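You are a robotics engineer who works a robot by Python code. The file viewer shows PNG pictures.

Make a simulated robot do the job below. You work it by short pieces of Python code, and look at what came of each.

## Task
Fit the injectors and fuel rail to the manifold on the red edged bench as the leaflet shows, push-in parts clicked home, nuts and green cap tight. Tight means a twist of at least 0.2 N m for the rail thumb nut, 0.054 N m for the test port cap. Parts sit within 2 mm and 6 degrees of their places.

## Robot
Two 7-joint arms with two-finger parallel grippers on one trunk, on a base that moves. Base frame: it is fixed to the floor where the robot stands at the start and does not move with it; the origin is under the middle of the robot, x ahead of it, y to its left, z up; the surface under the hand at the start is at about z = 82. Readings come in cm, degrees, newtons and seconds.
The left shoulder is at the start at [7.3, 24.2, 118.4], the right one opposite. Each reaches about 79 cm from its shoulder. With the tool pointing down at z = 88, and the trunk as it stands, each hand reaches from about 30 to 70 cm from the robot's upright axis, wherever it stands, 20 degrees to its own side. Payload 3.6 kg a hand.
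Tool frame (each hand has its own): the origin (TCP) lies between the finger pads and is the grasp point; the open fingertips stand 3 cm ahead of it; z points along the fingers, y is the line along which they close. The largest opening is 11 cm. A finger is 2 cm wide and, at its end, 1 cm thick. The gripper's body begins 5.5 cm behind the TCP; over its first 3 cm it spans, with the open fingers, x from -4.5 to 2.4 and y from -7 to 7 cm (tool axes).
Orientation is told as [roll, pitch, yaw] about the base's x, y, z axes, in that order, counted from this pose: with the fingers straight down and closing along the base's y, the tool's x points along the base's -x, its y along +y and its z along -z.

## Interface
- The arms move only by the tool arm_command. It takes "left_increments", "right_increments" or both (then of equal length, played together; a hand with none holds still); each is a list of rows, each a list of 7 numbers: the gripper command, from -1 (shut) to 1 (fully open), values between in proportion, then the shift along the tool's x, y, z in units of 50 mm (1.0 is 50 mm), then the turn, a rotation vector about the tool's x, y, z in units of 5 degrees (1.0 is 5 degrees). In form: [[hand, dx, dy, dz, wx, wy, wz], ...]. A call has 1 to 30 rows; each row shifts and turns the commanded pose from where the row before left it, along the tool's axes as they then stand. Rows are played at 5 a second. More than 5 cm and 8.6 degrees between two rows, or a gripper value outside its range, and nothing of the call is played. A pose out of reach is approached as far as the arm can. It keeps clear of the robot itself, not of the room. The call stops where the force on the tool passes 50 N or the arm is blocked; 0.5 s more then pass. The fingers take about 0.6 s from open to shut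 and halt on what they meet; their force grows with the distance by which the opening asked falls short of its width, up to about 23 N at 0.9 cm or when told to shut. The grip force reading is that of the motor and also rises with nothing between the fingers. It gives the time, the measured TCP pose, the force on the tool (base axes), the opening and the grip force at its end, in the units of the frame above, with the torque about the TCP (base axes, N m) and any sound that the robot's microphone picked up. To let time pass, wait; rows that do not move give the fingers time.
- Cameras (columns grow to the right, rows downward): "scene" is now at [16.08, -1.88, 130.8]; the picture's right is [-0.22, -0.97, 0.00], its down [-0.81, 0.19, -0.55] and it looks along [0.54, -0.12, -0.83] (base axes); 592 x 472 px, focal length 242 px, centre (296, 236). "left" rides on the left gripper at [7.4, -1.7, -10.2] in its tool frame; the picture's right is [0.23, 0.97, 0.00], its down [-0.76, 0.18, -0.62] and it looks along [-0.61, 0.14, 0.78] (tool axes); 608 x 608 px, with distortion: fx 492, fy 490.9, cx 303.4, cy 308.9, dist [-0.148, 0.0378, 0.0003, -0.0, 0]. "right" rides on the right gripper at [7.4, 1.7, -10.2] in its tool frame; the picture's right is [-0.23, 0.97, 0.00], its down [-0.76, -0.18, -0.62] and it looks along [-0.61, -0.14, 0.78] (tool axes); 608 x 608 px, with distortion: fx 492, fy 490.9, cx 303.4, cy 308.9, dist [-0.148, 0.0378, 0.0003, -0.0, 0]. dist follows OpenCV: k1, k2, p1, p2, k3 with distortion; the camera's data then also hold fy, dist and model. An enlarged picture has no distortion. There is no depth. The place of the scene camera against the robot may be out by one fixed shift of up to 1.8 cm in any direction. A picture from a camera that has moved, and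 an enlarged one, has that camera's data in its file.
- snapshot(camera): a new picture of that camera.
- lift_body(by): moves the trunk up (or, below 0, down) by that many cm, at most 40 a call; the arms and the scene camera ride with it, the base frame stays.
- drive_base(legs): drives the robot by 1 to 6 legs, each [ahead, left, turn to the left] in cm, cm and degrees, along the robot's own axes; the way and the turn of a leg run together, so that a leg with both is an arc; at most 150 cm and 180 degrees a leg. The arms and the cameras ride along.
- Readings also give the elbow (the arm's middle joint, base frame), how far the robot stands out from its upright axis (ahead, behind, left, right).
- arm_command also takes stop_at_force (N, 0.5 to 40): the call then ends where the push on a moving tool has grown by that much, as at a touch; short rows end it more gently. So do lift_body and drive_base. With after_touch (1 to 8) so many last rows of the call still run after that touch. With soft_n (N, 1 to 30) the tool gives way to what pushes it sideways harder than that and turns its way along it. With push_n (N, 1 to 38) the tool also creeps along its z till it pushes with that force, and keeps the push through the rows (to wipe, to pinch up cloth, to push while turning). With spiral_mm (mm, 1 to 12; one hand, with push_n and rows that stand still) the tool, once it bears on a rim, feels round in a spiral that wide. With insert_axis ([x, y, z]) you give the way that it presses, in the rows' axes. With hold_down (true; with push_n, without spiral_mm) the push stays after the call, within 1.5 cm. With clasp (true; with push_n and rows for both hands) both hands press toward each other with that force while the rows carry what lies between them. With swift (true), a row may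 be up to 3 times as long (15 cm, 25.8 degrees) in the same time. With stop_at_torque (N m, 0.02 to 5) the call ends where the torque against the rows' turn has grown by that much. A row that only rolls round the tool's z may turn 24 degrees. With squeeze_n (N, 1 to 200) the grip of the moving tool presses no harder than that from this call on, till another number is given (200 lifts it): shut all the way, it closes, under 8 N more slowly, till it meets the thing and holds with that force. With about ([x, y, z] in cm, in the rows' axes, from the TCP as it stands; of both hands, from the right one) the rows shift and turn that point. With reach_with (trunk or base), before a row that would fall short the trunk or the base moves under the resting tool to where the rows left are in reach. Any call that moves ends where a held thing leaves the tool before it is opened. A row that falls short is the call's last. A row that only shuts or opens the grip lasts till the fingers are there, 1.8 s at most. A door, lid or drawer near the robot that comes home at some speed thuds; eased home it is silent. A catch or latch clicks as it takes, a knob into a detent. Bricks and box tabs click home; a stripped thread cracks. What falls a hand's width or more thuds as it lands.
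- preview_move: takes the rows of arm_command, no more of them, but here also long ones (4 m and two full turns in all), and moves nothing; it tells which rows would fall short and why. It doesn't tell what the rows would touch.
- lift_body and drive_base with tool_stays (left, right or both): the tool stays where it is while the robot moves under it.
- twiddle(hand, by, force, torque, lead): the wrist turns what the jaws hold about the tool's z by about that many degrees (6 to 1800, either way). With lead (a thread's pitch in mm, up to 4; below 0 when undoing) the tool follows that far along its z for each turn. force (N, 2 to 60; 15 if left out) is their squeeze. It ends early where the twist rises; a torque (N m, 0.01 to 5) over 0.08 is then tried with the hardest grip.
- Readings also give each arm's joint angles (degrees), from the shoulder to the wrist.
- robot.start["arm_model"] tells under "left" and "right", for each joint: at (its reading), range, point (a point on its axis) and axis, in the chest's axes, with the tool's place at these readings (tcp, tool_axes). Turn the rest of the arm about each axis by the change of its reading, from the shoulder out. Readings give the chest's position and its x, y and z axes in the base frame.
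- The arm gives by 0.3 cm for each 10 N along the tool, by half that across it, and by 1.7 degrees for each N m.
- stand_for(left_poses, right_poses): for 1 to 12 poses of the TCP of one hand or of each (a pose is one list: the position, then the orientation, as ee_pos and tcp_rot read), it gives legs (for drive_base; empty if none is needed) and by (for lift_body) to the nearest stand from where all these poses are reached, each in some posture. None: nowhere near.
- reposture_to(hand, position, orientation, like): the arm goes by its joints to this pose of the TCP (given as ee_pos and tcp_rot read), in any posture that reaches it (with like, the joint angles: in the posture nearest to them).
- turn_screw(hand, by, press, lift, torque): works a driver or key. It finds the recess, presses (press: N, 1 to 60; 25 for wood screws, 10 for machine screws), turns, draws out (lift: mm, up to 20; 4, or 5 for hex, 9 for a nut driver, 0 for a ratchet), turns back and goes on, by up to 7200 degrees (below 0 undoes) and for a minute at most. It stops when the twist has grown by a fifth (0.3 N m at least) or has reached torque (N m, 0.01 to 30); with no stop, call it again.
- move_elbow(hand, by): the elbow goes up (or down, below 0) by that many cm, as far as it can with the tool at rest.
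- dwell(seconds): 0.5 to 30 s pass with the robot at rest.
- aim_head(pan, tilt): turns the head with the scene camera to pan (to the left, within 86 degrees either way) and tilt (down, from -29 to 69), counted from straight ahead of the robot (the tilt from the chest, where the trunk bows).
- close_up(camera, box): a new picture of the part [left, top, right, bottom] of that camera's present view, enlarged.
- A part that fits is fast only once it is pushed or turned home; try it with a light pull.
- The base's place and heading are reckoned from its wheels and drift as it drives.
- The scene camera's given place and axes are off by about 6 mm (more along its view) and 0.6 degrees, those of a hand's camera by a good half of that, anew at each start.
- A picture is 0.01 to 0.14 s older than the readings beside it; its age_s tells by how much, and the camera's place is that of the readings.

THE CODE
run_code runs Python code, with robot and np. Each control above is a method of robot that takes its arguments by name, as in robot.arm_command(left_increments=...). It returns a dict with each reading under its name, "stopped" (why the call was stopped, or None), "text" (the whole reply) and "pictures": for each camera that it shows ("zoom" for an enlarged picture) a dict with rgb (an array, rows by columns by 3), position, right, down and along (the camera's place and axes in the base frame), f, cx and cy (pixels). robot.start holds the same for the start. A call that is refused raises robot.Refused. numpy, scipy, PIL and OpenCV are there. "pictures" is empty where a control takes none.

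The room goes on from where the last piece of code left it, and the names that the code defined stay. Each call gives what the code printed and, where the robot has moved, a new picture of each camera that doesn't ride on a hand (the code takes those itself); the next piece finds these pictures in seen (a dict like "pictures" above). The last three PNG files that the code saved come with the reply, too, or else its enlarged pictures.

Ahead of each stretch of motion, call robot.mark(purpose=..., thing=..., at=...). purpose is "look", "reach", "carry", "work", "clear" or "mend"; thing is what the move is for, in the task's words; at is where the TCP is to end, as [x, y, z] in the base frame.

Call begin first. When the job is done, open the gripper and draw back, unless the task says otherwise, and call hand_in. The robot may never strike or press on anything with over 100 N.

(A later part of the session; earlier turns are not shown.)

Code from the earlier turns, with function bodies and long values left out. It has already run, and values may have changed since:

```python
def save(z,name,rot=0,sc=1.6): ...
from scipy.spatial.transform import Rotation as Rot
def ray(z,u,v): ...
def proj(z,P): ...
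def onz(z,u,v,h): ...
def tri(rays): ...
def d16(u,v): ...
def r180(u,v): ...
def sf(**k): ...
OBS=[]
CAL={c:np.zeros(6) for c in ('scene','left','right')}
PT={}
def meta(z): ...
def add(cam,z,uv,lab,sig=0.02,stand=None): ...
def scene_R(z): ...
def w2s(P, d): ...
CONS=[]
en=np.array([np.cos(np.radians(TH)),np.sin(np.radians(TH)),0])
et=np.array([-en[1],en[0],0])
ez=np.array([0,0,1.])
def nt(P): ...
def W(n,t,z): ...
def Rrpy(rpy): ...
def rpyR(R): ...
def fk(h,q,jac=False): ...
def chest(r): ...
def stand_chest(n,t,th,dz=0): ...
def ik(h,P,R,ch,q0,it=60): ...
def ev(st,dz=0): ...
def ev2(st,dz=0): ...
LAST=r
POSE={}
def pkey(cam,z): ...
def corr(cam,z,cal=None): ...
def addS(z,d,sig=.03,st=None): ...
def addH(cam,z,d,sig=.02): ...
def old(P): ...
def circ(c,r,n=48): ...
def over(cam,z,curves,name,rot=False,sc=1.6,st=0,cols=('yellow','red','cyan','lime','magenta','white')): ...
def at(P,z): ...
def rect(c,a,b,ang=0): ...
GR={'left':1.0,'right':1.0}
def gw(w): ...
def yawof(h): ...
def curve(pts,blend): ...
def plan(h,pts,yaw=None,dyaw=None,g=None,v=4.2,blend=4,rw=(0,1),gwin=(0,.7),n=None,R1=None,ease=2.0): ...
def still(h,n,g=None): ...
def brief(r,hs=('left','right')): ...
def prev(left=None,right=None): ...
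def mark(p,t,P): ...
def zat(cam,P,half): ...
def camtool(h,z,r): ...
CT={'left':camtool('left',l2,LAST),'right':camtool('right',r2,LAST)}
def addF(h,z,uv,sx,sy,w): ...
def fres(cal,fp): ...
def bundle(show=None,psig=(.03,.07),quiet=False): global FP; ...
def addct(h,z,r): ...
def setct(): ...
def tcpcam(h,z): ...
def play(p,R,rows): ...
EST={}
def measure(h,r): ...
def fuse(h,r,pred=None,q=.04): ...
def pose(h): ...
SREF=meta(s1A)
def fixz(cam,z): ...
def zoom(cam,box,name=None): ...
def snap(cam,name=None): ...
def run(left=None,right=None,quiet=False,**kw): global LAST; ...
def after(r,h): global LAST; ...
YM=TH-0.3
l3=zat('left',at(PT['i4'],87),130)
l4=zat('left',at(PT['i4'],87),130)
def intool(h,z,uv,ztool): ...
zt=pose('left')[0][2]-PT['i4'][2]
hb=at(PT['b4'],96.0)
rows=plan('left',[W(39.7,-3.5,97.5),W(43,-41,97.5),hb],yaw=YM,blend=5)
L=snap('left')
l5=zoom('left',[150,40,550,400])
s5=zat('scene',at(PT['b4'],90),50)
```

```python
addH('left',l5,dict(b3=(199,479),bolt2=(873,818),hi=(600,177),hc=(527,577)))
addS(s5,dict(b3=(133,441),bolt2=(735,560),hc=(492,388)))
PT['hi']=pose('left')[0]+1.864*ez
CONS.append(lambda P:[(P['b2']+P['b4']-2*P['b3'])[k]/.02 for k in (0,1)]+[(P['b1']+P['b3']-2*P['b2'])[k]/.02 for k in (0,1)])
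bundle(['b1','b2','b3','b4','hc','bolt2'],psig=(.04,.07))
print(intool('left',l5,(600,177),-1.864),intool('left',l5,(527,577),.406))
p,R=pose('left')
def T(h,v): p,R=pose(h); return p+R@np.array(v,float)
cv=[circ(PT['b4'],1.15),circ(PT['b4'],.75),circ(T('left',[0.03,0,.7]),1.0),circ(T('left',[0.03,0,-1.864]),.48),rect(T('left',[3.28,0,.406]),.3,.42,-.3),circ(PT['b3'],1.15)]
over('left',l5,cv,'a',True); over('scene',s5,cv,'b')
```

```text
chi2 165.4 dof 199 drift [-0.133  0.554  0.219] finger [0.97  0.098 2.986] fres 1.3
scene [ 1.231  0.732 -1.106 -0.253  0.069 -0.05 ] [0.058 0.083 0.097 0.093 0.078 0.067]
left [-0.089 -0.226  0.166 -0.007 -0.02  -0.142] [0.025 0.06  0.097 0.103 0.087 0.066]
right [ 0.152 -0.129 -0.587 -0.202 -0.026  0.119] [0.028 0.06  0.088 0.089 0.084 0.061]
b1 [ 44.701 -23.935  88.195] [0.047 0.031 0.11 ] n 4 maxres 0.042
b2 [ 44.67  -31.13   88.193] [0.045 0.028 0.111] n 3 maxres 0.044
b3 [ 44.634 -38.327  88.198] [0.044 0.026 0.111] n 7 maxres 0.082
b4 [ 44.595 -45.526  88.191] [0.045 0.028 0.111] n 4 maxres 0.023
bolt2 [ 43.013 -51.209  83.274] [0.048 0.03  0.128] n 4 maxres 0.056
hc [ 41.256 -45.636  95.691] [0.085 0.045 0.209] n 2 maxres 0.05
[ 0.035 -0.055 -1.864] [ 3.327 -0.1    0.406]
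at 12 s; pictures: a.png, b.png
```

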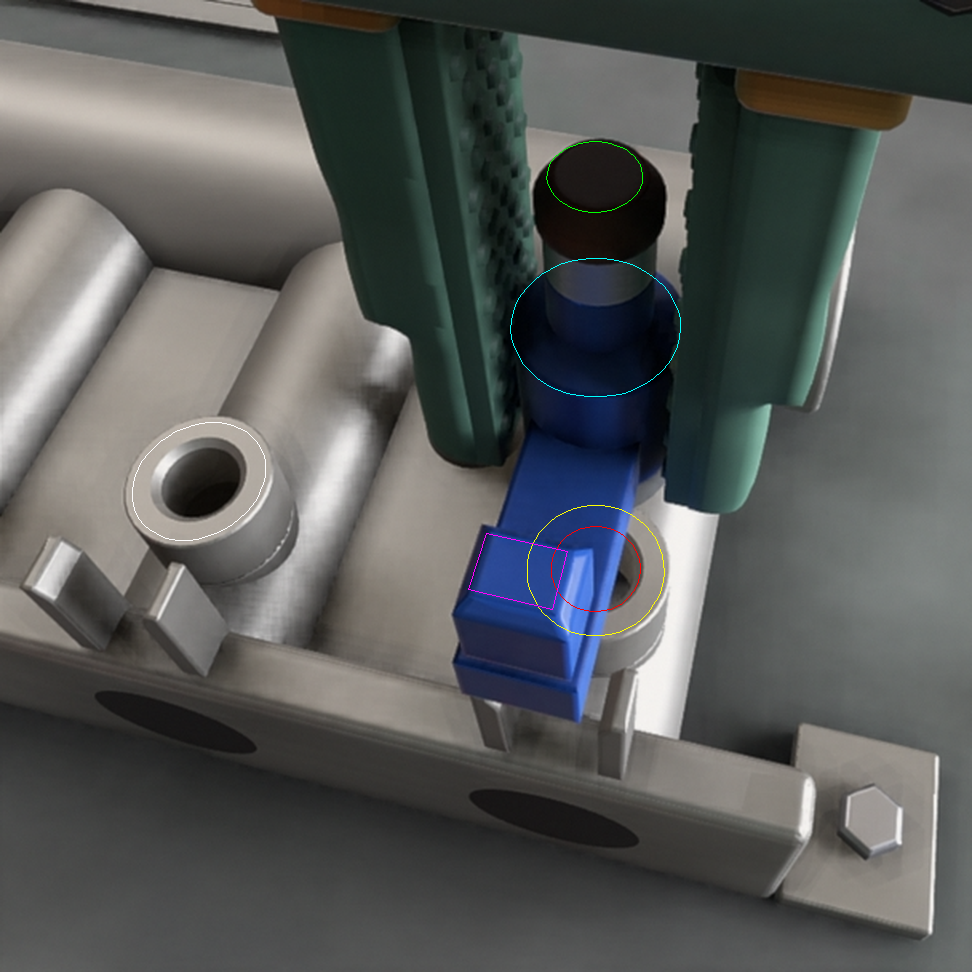

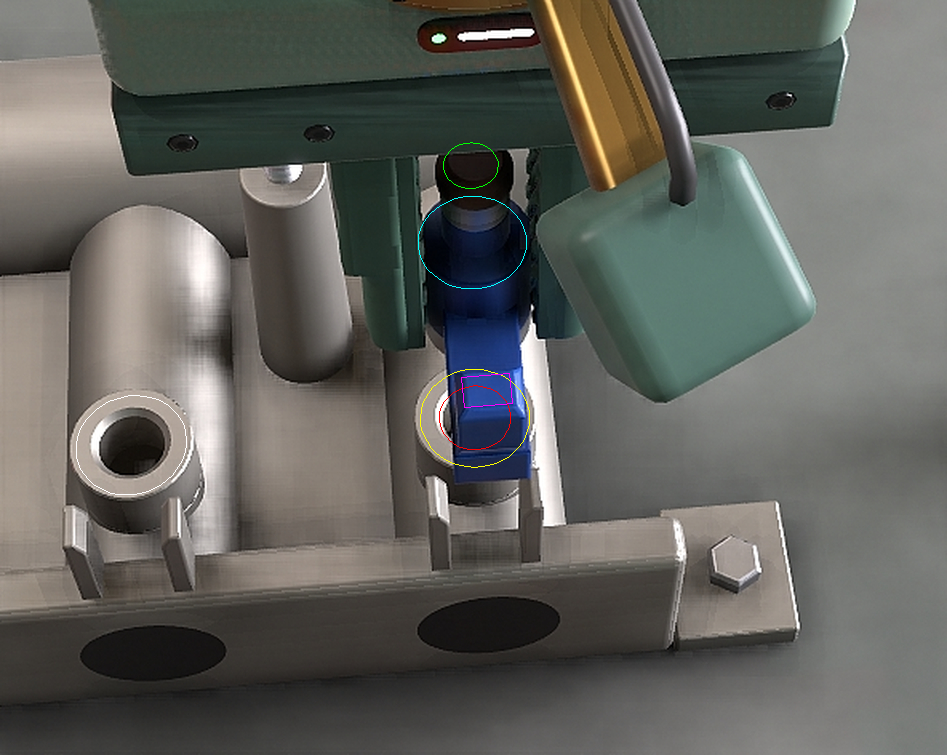

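```python
tg=at(PT['b4']+0.06*et+0.03*en,93.9)
mark('carry','injector',at(tg,92))
rows=plan('left',[tg],yaw=YM-0.3,v=1.2,ease=1)+[[-1,0,0,.05,0,0,0]]*9
r=run(rows,stop_at_force=7)
save(zoom('left',[150,40,550,400]),'a',180)
```

```text
left est [ 44.709 -45.592  93.07 ] [-0.048  0.172 -0.488] innov None
left nt [ 44.737 -45.652  93.08 ] rot [ 0.   0.2 -0.5] F [-2.7, -0.1, 0.7] T [0.03, 0.13, 0.0] w 2.0 gf 22.7 q [101, -1, -103, 100, 117, -91, 119]
t 15.1 stopped stopped in row 9 (left hand): the force on the tool changed by as much as was asked; the commanded pose now lies on the row's line, as far along as the tool got | left joints allow a turn about the tool's z of: [320.0, -90.0] / stopped in row 9 (left hand): the force on the tool changed by as much as was asked; the commanded pose now lies on the row's line, as far along as the tool got
at 15 s; pictures: scene, a.png
```

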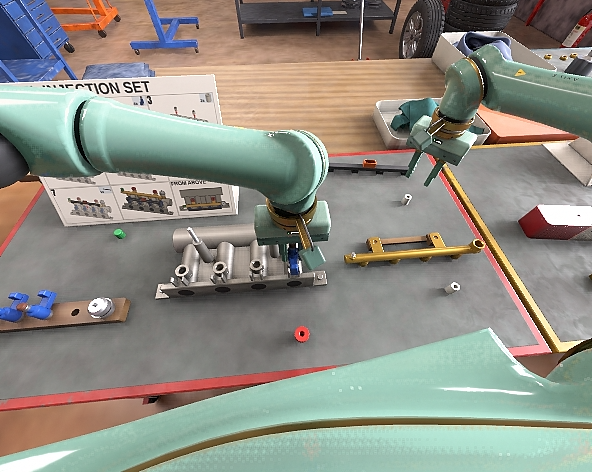

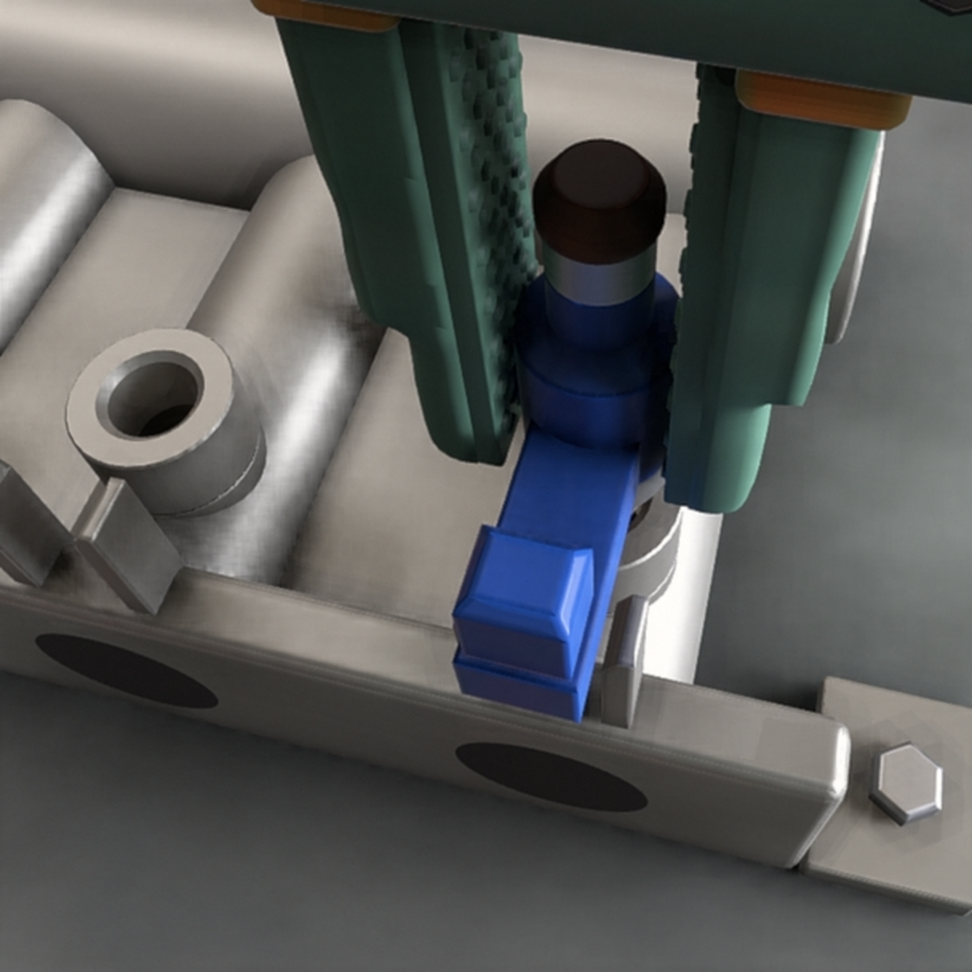

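```python
mark('work','injector',at(PT['b4'],92))
r=run([[-1,.06/5,0,0,0,0,0]]+still('left',7),push_n=20)
l6=zoom('left',[150,40,550,400]);save(l6,'a',180)
save(zat('scene',at(PT['b4'],90),50),'b')
```

```text
left est [ 44.483 -45.556  92.027] [-0.052  0.091 -0.485] innov None
left nt [ 44.44  -45.562  92.02 ] rot [-0.1  0.1 -0.5] F [-7.2, 3.3, 20.5] T [0.12, 0.21, 0.03] w 2.0 gf 22.7 q [99, -1, -104, 99, 115, -90, 119]
t 16.8 stopped None | left joints allow a turn about the tool's z of: [320.0, -90.0] / heard: snap
at 17 s; pictures: scene, a.png, b.png
```

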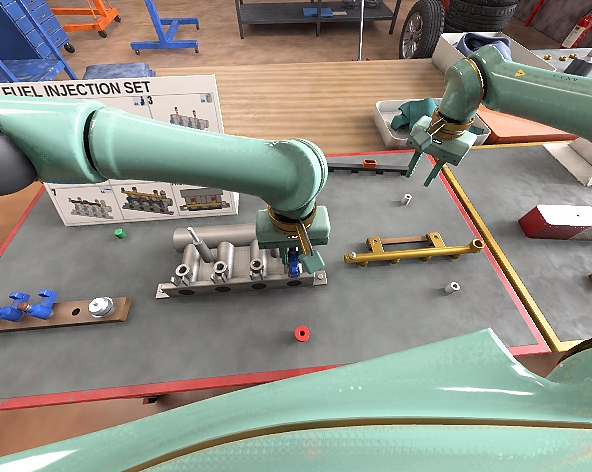

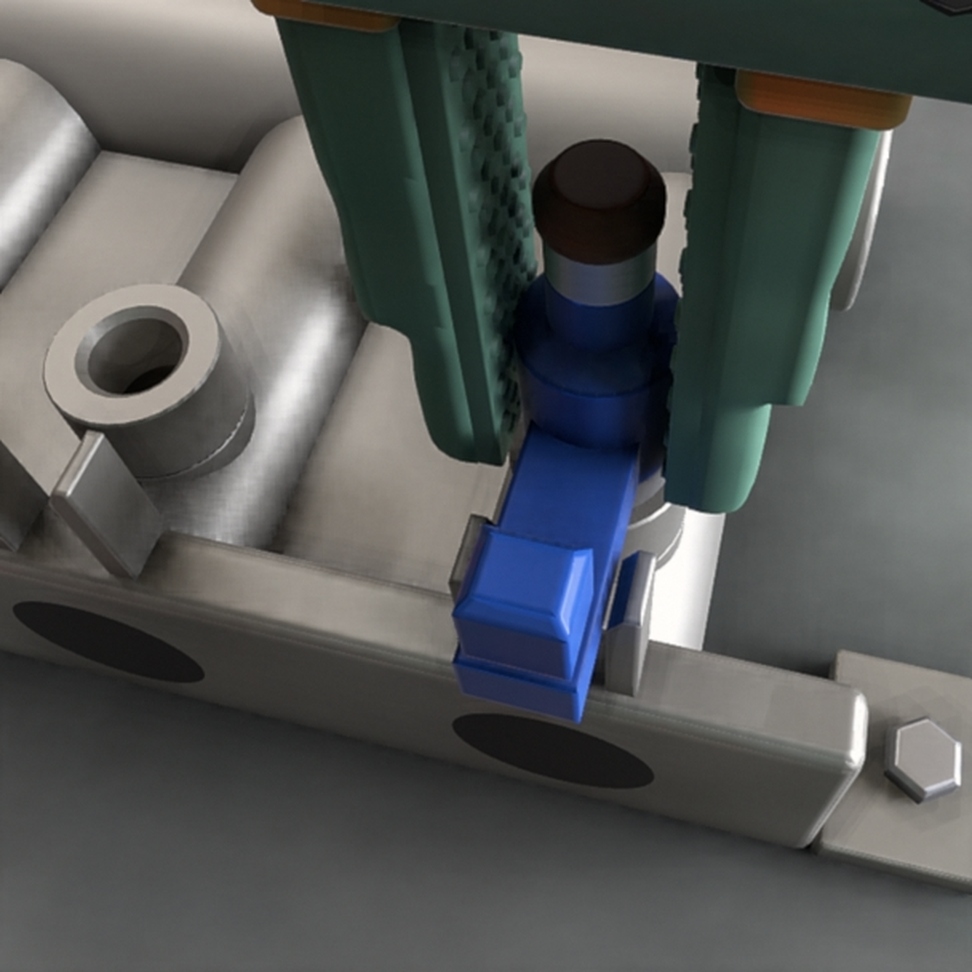

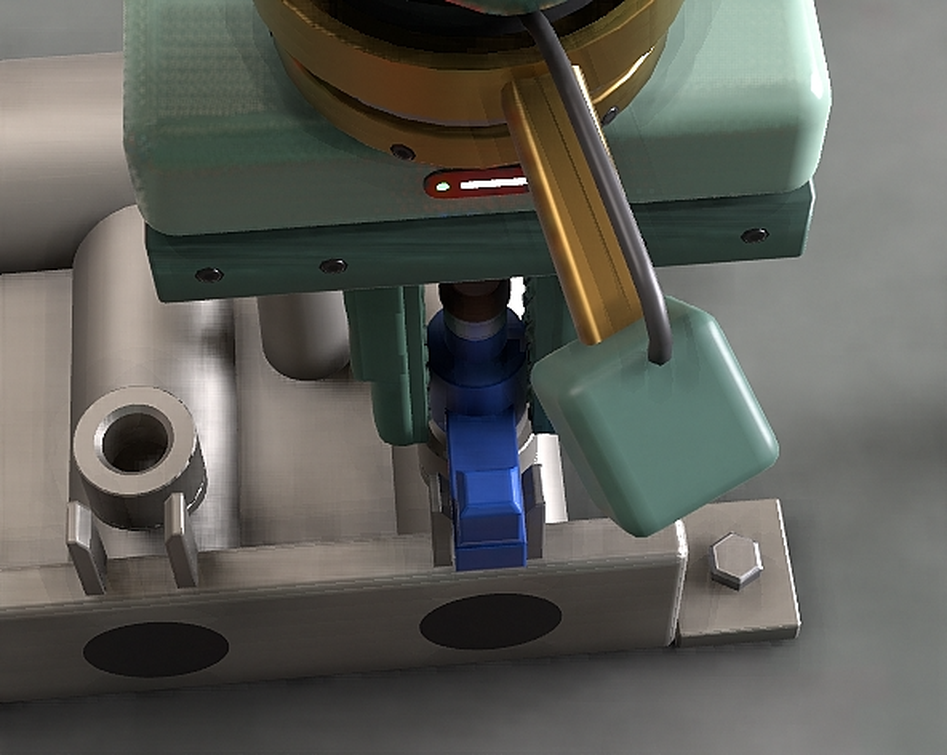

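```python
r=robot.dwell(seconds=0.5); after(r,'left')
```

```text
left est [ 44.483 -45.557  92.025] [-0.052  0.092 -0.487]
left nt [ 44.44  -45.562  92.02 ] rot [-0.1  0.1 -0.5] F [-8.2, 3.2, 19.3] T [0.11, 0.22, 0.03] w 2.0 gf 22.9 q [99, -1, -104, 99, 115, -90, 119]
t 17.4 stopped None |
at 17 s; pictures: scene
```

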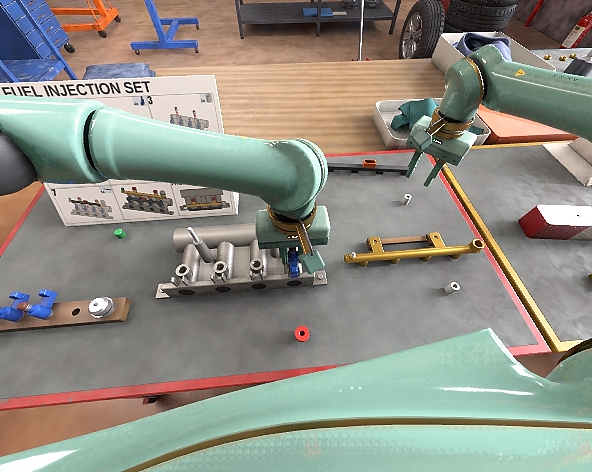

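```python
def pull(h,target=3.0,k=0.028,first=None):
    for i in range(4):
        F=LAST[h+'_wrist_force'][2]
        if F<-target*.7: break
        d=(F+target)*k
        if i==0 and first: d=first
        r=run(**{h:[[GR[h],0,0,-d/5,0,0,0]]},quiet=True)
        print('up',round(d,2),'F',r[h+'_wrist_force'],'z',round(pose(h)[0][2],2),[l for l in r['text'].split('\n') if 'heard' in l])
        if i>=2: break
pull('left',first=0.1)
```

```text
up 0.1 F [-5.8, 2.8, 16.1] z 92.03 []
up 0.53 F [-3.6, -0.2, 0.0] z 92.0 []
up 0.08 F [-5.3, 0.0, 1.2] z 92.0 []
at 19 s; pictures: scene
```

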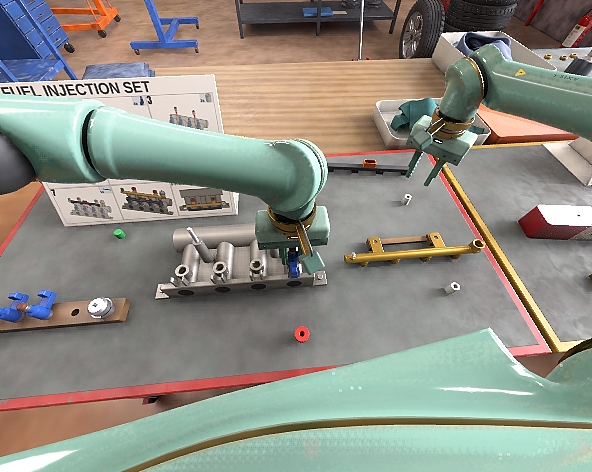

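```python
r=run([[-1,0,0,-.15/5,0,0,0]]+still('left',2))
```

```text
left est [ 44.486 -45.55   92.004] [-0.056  0.113 -0.505] innov None
left nt [ 44.45  -45.564  92.02 ] rot [-0.1  0.1 -0.5] F [-6.7, -0.5, -4.3] T [0.04, 0.05, 0.0] w 2.0 gf 23.1 q [100, -1, -104, 100, 115, -90, 119]
t 19.3 stopped None | left joints allow a turn about the tool's z of: [320.0, -90.0]
at 19 s; pictures: scene
```

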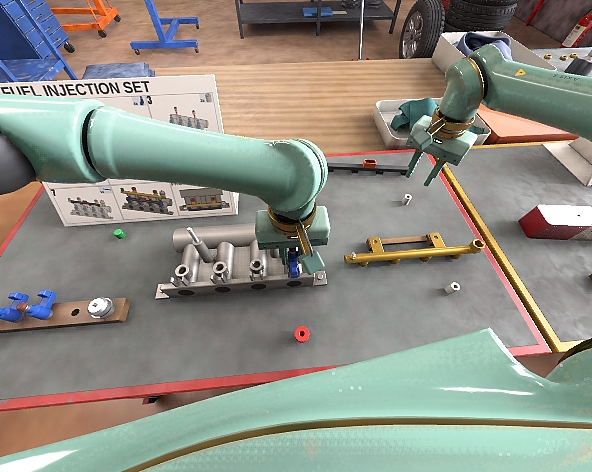

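```python
l7=zoom('left',[150,40,550,400]); save(l7,'a',180)
mark('clear','injector',at(PT['b4'],97))
run(still('left',1,gw(3.4)),quiet=True)
h3=at(PT['i3'],93.8); mark('reach','injector',h3)
p=pose('left')[0]
run(plan('left',[at(p,99.5),at(PT['i3'],99)-2*et,h3],yaw=YM,blend=4))
l8=zat('left',at(PT['i3'],88),150); save(l8,'b',180)
s8=zat('scene',at(PT['b4'],90),50); save(s8,'c')
```

```text
left est [39.979  2.227 94.037] [-0.152 -0.357 -0.489] innov [ 0.265 -0.09   0.237]
left nt [40.008  2.192 94.07 ] rot [-0.2 -0.4 -0.5] F [-0.3, -0.3, 0.4] T [-0.04, -0.01, 0.01] w 3.38 gf 0.1 q [102, 85, -103, 120, 115, -97, 57]
t 24.3 stopped None | left joints allow a turn about the tool's z of: [230.0, -110.0]
at 24 s; pictures: scene, a.png, b.png, c.png
```

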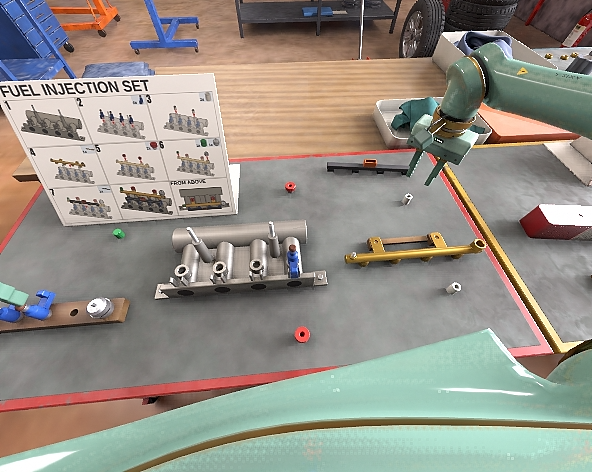

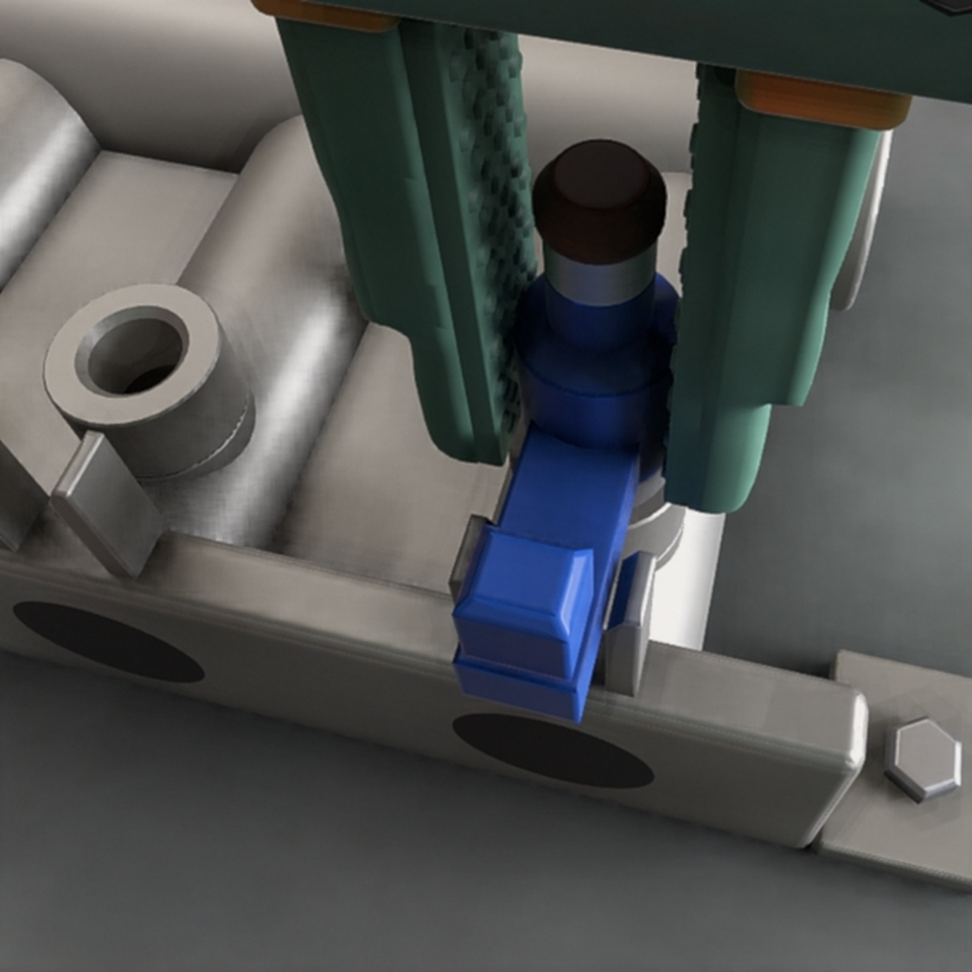

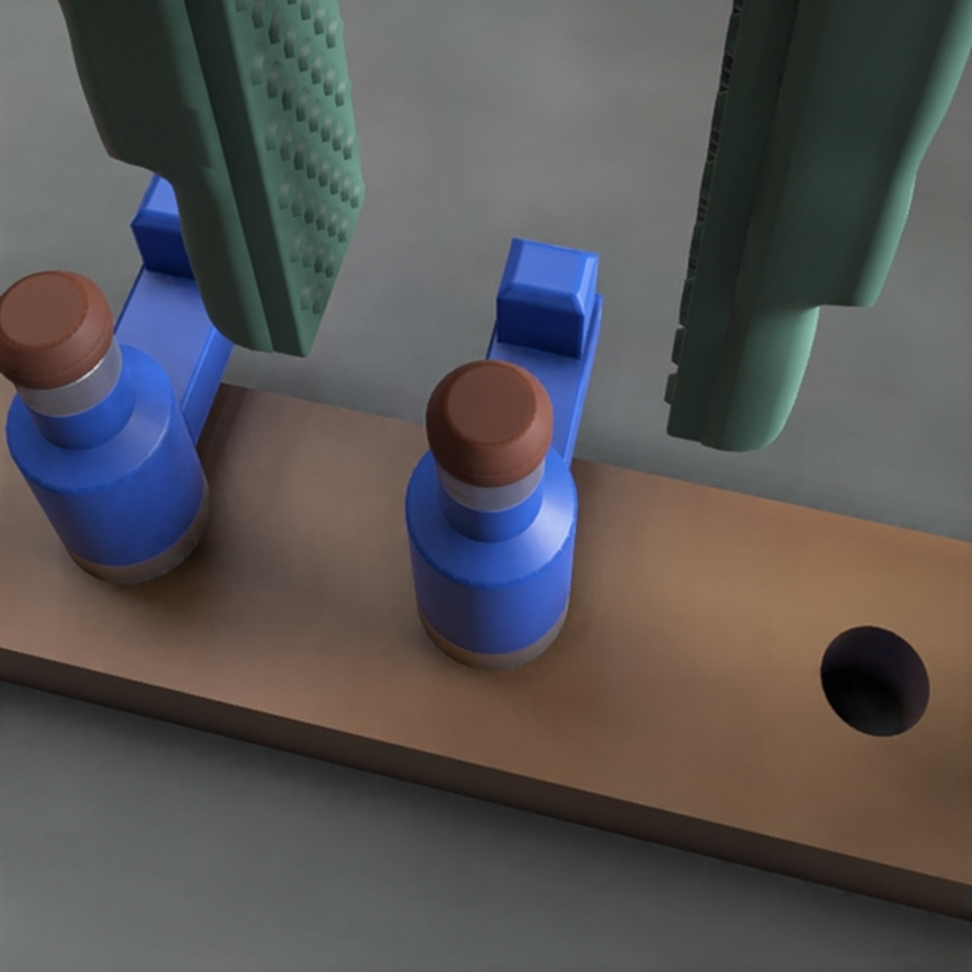

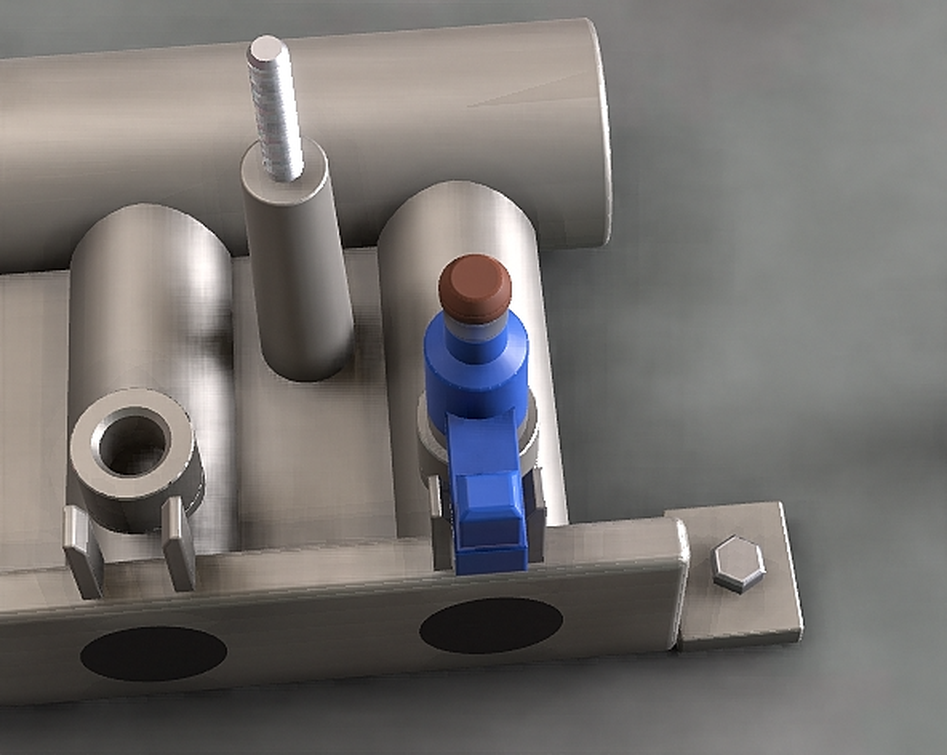

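```python
def fixz(cam,z):
    if cam!='scene':
        p,R=EST[cam]; z['position']=p+R@CT[cam][0]; z['right'],z['down'],z['along']=(R@CT[cam][1]).T
    return z
for o in OBS[-3:]:
    if o['cam']=='scene': o['z']['position']=np.array(o['z']['position'])+[0.011,0,0]
s8b=zoom('scene',[242,200,342,280]); print(s8b['position'],s8b['along'],SREF['position'],SREF['along'])
for k in('position','right','down','along'): s8[k]=s8b[k]
addH('left',l7,dict(b3=(132,353),bolt2=(925,757),j4=(600,177),k4=(527,577)))
addS(s8,dict(j4=(475,279),k4=(489,492),b3=(133,439),bolt2=(739,560),s2=(266,48)))
addH('left',l8,dict(i3=(490,406),i2=(46,311),c3=(550,269)))
CONS.append(lambda P:list((P['j4']-P['b4'])[:2]/.03))
bundle(['b1','b2','b3','b4','j4','k4','i3','i2','c3'],psig=(.045,.08))
g3=at(PT['i3'],PT['i3'][2]-1.87)
mark('reach','injector',g3)
run(plan('left',[at(g3,92),g3],yaw=YM,g=gw(3.2),v=2.2,rw=(0,.4),blend=1))
l9=zat('left',at(PT['i3'],87),130); save(l9,'a',180)
```

```text
[ 33.17 -36.41 130.52] [ 0.547  0.074 -0.834] [ 33.07 -36.39 130.8 ] [ 0.547  0.074 -0.834]
chi2 182.8 dof 219 drift [-0.148  0.579  0.259] finger [0.968 0.094 2.982] fres 1.4
scene [ 1.206  0.759 -1.084 -0.307  0.031 -0.094] [0.058 0.082 0.098 0.091 0.074 0.067]
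left [-0.088 -0.224  0.184 -0.002 -0.028 -0.125] [0.025 0.06  0.096 0.104 0.085 0.065]
right [ 0.159 -0.122 -0.568 -0.171 -0.053  0.098] [0.029 0.06  0.088 0.093 0.088 0.065]
b1 [ 44.707 -23.95   88.161] [0.046 0.03  0.109] n 4 maxres 0.043
b2 [ 44.672 -31.145  88.159] [0.044 0.027 0.109] n 3 maxres 0.044
b3 [ 44.631 -38.342  88.162] [0.043 0.025 0.109] n 9 maxres 0.054
b4 [ 44.59  -45.542  88.157] [0.044 0.026 0.109] n 4 maxres 0.025
c3 [43.083  2.367 87.058] [0.06  0.045 0.118] n 4 maxres 0.062
i2 [39.796  7.549 89.352] [0.056 0.052 0.116] n 3 maxres 0.047
i3 [39.775  2.376 89.351] [0.054 0.042 0.115] n 5 maxres 0.051
j4 [ 44.586 -45.539  93.768] [0.05  0.03  0.116] n 2 maxres 0.011
k4 [ 41.365 -45.507  91.203] [0.087 0.049 0.225] n 2 maxres 0.008
left est [39.714  2.394 87.369] [-0.016  0.021 -0.124] innov [-0.097  0.005 -0.171]
left nt [39.678  2.321 87.31 ] rot [ 0.   0.1 -0.1] F [0.8, -0.1, 0.1] T [0.0, 0.01, 0.0] w 3.29 gf 0.0 q [97, 82, -112, 116, 103, -82, 52]
t 25.9 stopped None | left joints allow a turn about the tool's z of: [220.0, -120.0]
at 26 s; pictures: scene, a.png
```

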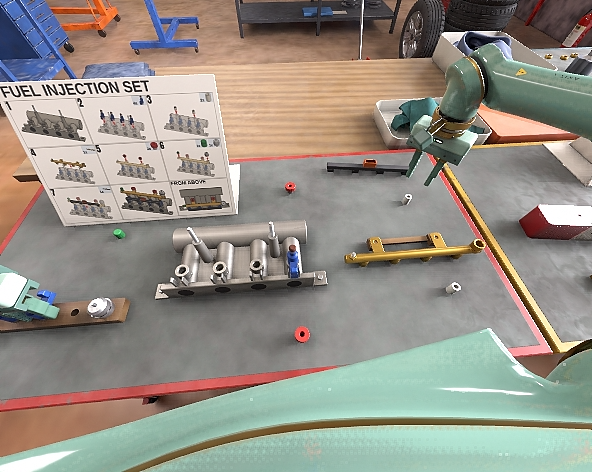

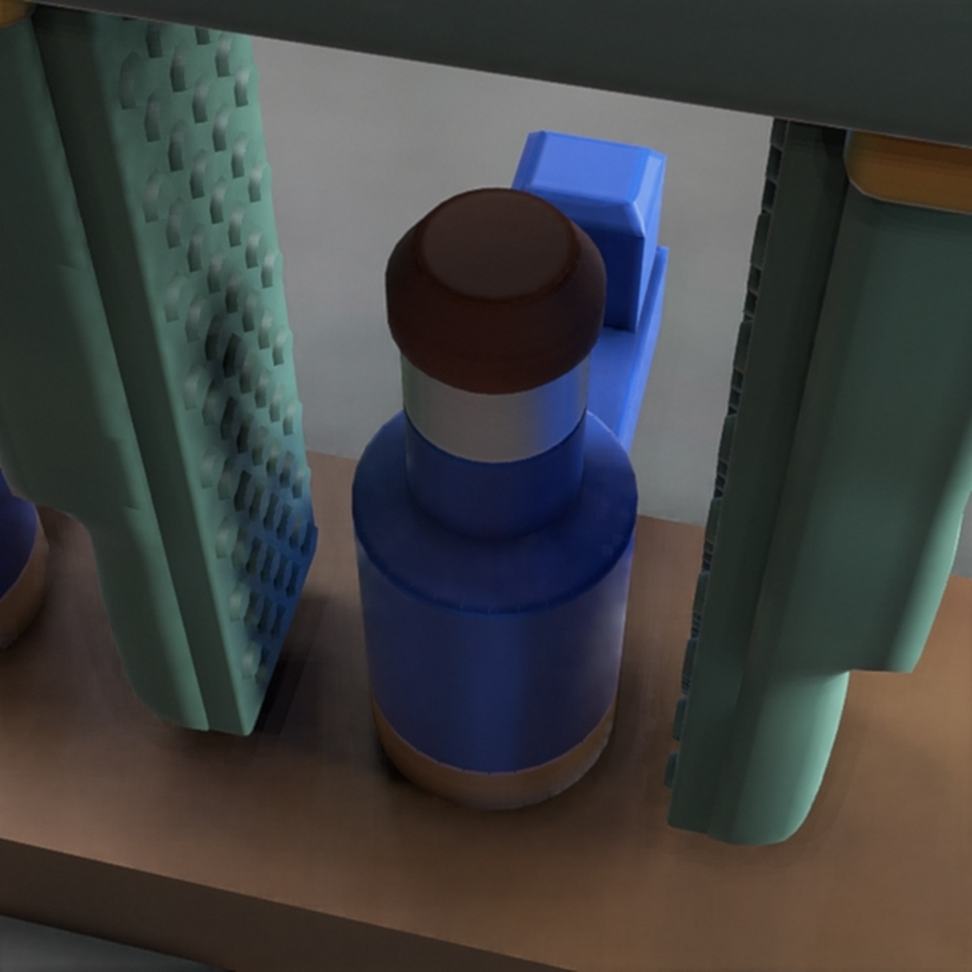

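```python
addH('left',l9,dict(i3=(497,243),c3=(586,168)))
run(still('left',1,-1),quiet=True); print(LAST['left_grip_width'],LAST['left_wrist_force'])
l10=zat('left',at(PT['i3'],87),130); save(l10,'a',180); zg3=pose('left')[0][2]
hb=at(PT['b3'],96.0); mark('carry','injector',hb)
p=pose('left')[0]
run(plan('left',[p+2.5*ez],v=1.5,ease=.6),quiet=True)
rows=plan('left',[at(p,97.5),W(41.5,-31,98),at(PT['b3'],97.5),hb],dyaw=-180.2,rw=(.08,.93),blend=4)
prev(rows); run(rows)
l11=zoom('left',[60,40,560,400]); save(l11,'b',180)
s11=zat('scene',at(PT['b3'],90),50); save(s11,'c')
```

```text
1.95 [0.1, -0.8, -0.4]
26 rows: every row is in reach
left est [ 44.662 -38.247  95.902] [  -0.096   -0.104 -180.372] innov [ 0.013  0.166 -0.163]
left nt [ 44.684 -38.172  95.82 ] rot [  -0.2   -0.1 -180.5] F [0.7, -0.1, -0.3] T [0.04, -0.01, 0.0] w 1.95 gf 23.0 q [91, 14, -89, 112, 120, -112, -54]
t 33.1 stopped None | left joints allow a turn about the tool's z of: [140.0, -290.0]
at 33 s; pictures: scene, a.png, b.png, c.png
```

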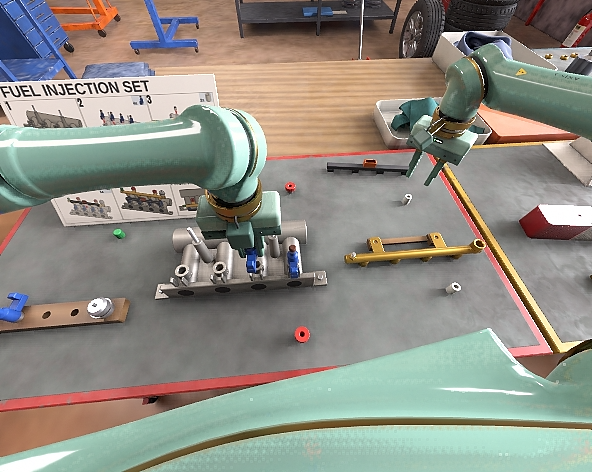

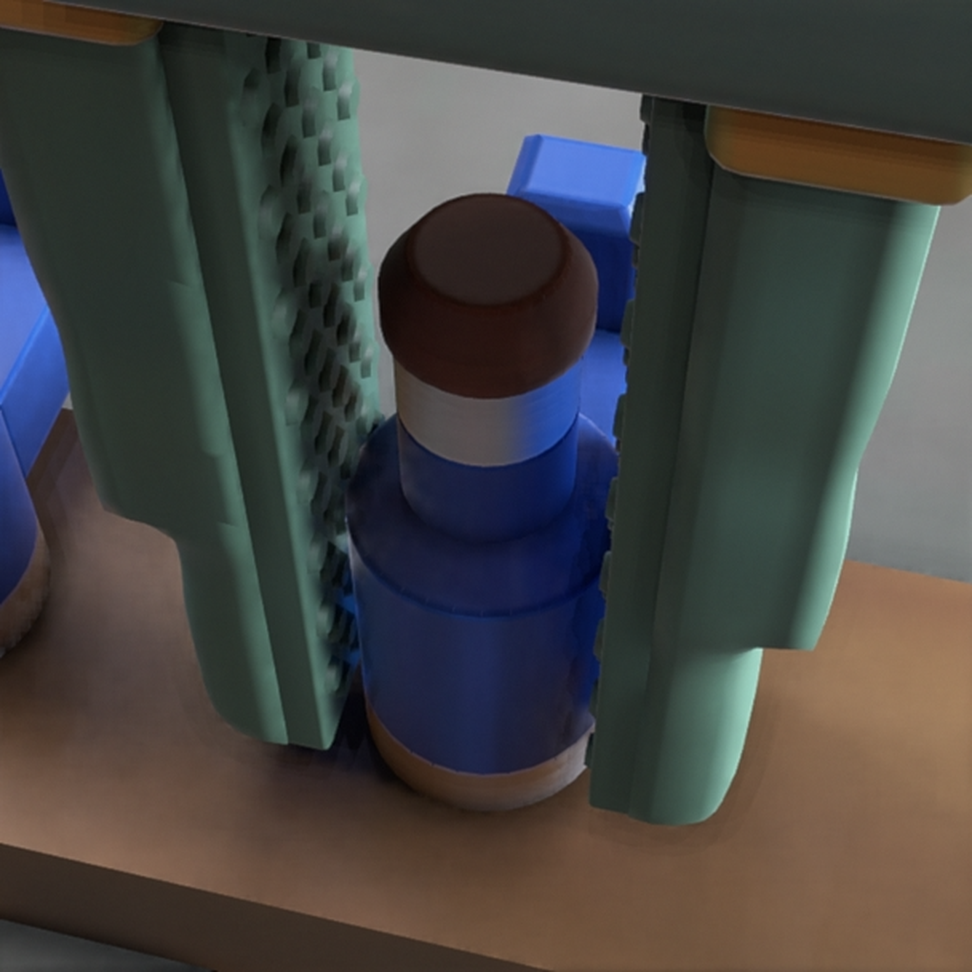

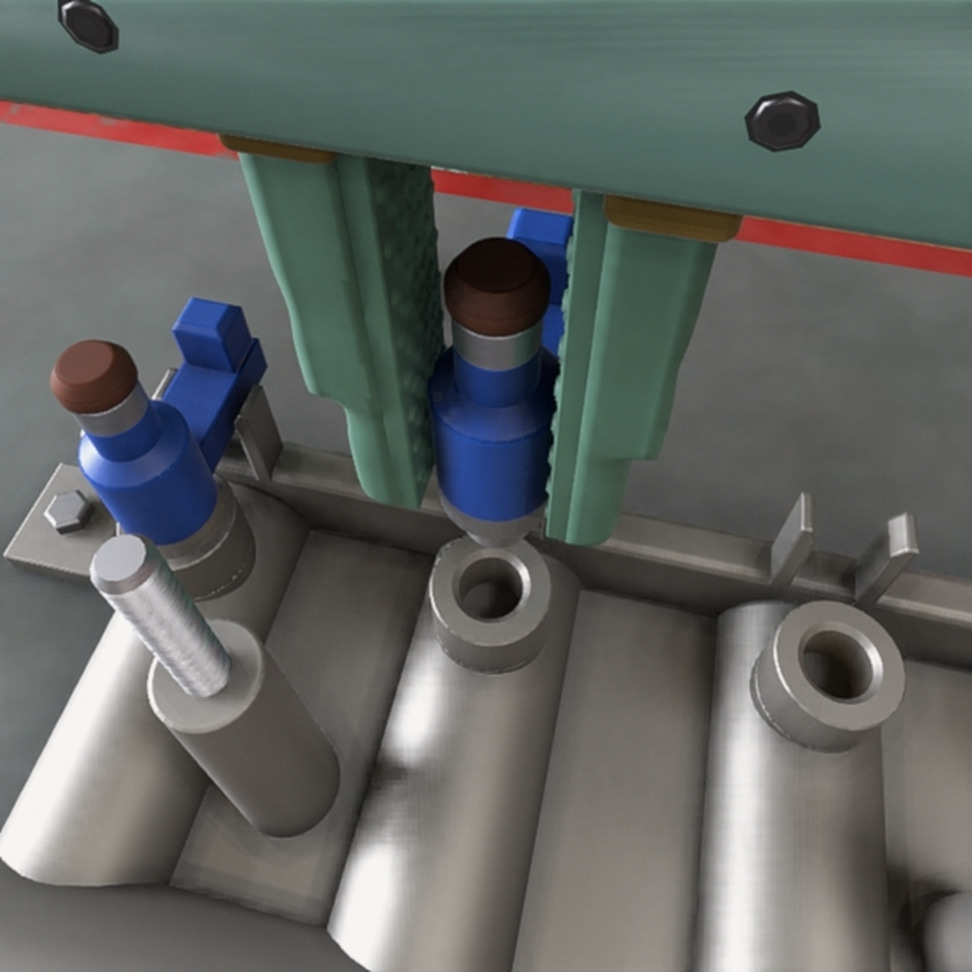

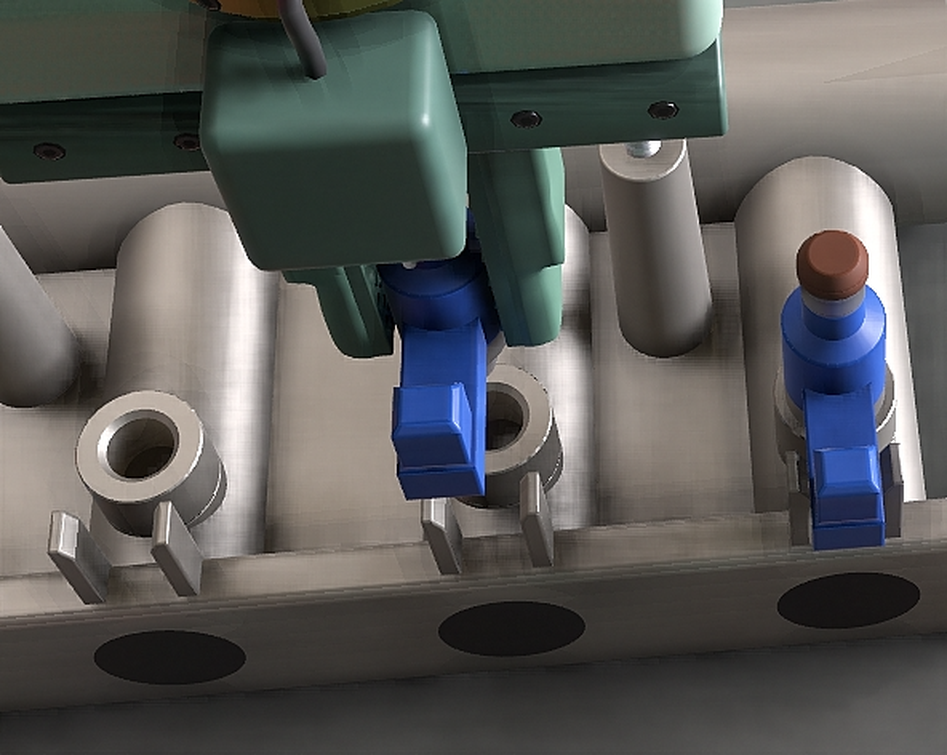

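```python
addH('left',l11,dict(b3=(490,585),b2=(841,659),j4=(88,362),k4=(202,318),s2=(122,559),p2=(206,676),bolt2=(66,508)))
addS(s11,dict(b2=(139,446),j4=(832,255),k4=(846,467)))
bundle(['b1','b2','b3','b4','j4','k4','s1','s2','i3','i2','c3'],psig=(.045,.08))
zt=zg3-PT['i3'][2]; o3=intool('left',l11,(497,265),zt); print(zt,o3,intool('left',l10,(489,249),zt))
def bore_in_tool(h,z,uv,zw):
    p,R=pose(h); c=corr(h,z); k=POSE.get(pkey(h,z),np.zeros(6)); return R.T@(onz(c,*r180(*uv),zw)-p),k
print(bore_in_tool('left',l11,(490,585),PT['b3'][2]))
print(nt(T('left',o3)),nt(T('left',o3+[0,0,7.2])))
```

```text
chi2 219.3 dof 243 drift [-0.179  0.548  0.242] finger [0.967 0.091 2.984] fres 1.4
scene [ 1.151  0.721 -1.062 -0.365  0.084 -0.101] [0.054 0.078 0.089 0.082 0.068 0.063]
left [-0.061 -0.204  0.205  0.087 -0.129 -0.1  ] [0.02  0.058 0.08  0.08  0.068 0.057]
right [ 0.178 -0.112 -0.556 -0.126 -0.115  0.092] [0.028 0.06  0.08  0.086 0.085 0.064]
b1 [ 44.695 -23.949  88.162] [0.029 0.024 0.098] n 4 maxres 0.046
b2 [ 44.658 -31.143  88.173] [0.027 0.022 0.098] n 5 maxres 0.057
b3 [ 44.629 -38.343  88.157] [0.026 0.021 0.098] n 10 maxres 0.056
b4 [ 44.59  -45.539  88.153] [0.028 0.024 0.098] n 4 maxres 0.027
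c3 [43.086  2.346 87.018] [0.046 0.036 0.105] n 5 maxres 0.068
i2 [39.808  7.525 89.348] [0.042 0.045 0.104] n 3 maxres 0.053
i3 [39.793  2.363 89.348] [0.04  0.034 0.103] n 6 maxres 0.06
j4 [ 44.58  -45.526  93.764] [0.029 0.025 0.098] n 4 maxres 0.024
k4 [ 41.359 -45.518  91.257] [0.029 0.026 0.1  ] n 4 maxres 0.026
s1 [ 48.684 -27.56   96.091] [0.029 0.023 0.097] n 4 maxres 0.036
s2 [ 48.62  -41.947  96.083] [0.027 0.023 0.096] n 6 maxres 0.048
OUT c4 scene 0.121
-1.9553244477897636 [-0.097  0.009 -1.955] [-13.122 -38.682  -1.955]
(array([-0.005,  0.129,  7.745]), array([ 0.027,  0.015, -0.013,  0.026, -0.08 ,  0.101]))
[ 44.568 -38.258  97.858] [ 44.555 -38.246  90.658]
at 33 s; pictures: none, as the robot has not moved
```

```python
def rayT(h,z,uv):
    A=np.c_[z['right'],z['down'],z['along']]; d=np.linalg.solve(A,ray(z,*r180(*uv))[1]); c=CAL[h]
    return CT[h][0]+CT[h][1]@c[:3],CT[h][1]@Rot.from_rotvec(np.radians(c[3:])).apply(d)
def intool(h,z,uv,zt): o,d=rayT(h,z,uv); return o+d*(zt-o[2])/d[2]
print(intool('left',l11,(497,265),zt),intool('left',l10,(489,249),zt),intool('left',l11,(490,585),pose('left')[0][2]-PT['b3'][2]), intool('left',l7,(600,177),92.0-93.764))
def heard(r): return [l for l in r['text'].split('\n') if 'heard' in l]
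def seat(h,tg,zseat,yaw,thing,N=20,above=1.35,rows=8):
    mark('carry',thing,at(tg,zseat))
    run(**{h:plan(h,[at(tg,zseat+above)],yaw=yaw,v=1.2,ease=1,rw=(0,.7))})
    mark('work',thing,at(tg,zseat))
    return run(**{h:still(h,rows)},push_n=N)
def tug(h,F=3.5):
    d=(LAST[h+'_wrist_force'][2]+F)*0.033
    return run(**{h:[[GR[h],0,0,-d/10,0,0,0]]*2+still(h,2)})
d=intool('left',l11,(490,585),pose('left')[0][2]-PT['b3'][2])-intool('left',l11,(497,265),zt); d[2]=0
tg=T('left',d); print(d,nt(tg))
r=seat('left',tg,93.764+zt,YM-180,'injector')
if heard(r): tug('left')
l12=zoom('left',[60,40,560,400]); save(l12,'b',180)
```

```text
[-0.085 -0.004 -1.955] [-0.106 -0.005 -1.955] [-0.006  0.119  7.745] [-0.016 -0.005 -1.764]
[0.079 0.123 0.   ] [ 44.74  -38.371  95.902]
left est [ 44.757 -38.351  93.213] [  -0.106    0.092 -180.373] innov [0.02  0.039 0.091]
left nt [ 44.713 -38.354  93.18 ] rot [  -0.2    0.2 -180.4] F [0.0, -0.5, -0.4] T [0.02, -0.01, -0.01] w 1.95 gf 23.0 q [86, 14, -90, 111, 115, -112, -55]
t 34.2 stopped None | left joints allow a turn about the tool's z of: [140.0, -290.0]
left est [ 44.768 -38.234  91.781] [  -0.169    0.215 -180.507] innov None
left nt [ 44.722 -38.273  91.73 ] rot [  -0.1    0.2 -180.5] F [-1.2, 7.7, 19.0] T [0.15, 0.13, 0.01] w 1.95 gf 23.3 q [85, 14, -90, 110, 112, -111, -56]
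t 36.0 stopped None | left joints allow a turn about the tool's z of: [140.0, -280.0] / heard: snap
left est [ 44.762 -38.251  91.803] [  -0.19     0.213 -180.479] innov None
left nt [ 44.722 -38.273  91.73 ] rot [  -0.1    0.2 -180.5] F [0.1, 3.5, 1.1] T [0.04, 0.05, -0.01] w 1.95 gf 22.4 q [85, 14, -90, 110, 112, -111, -56]
t 36.9 stopped None | left joints allow a turn about the tool's z of: [140.0, -280.0]
at 37 s; pictures: scene, b.png
```

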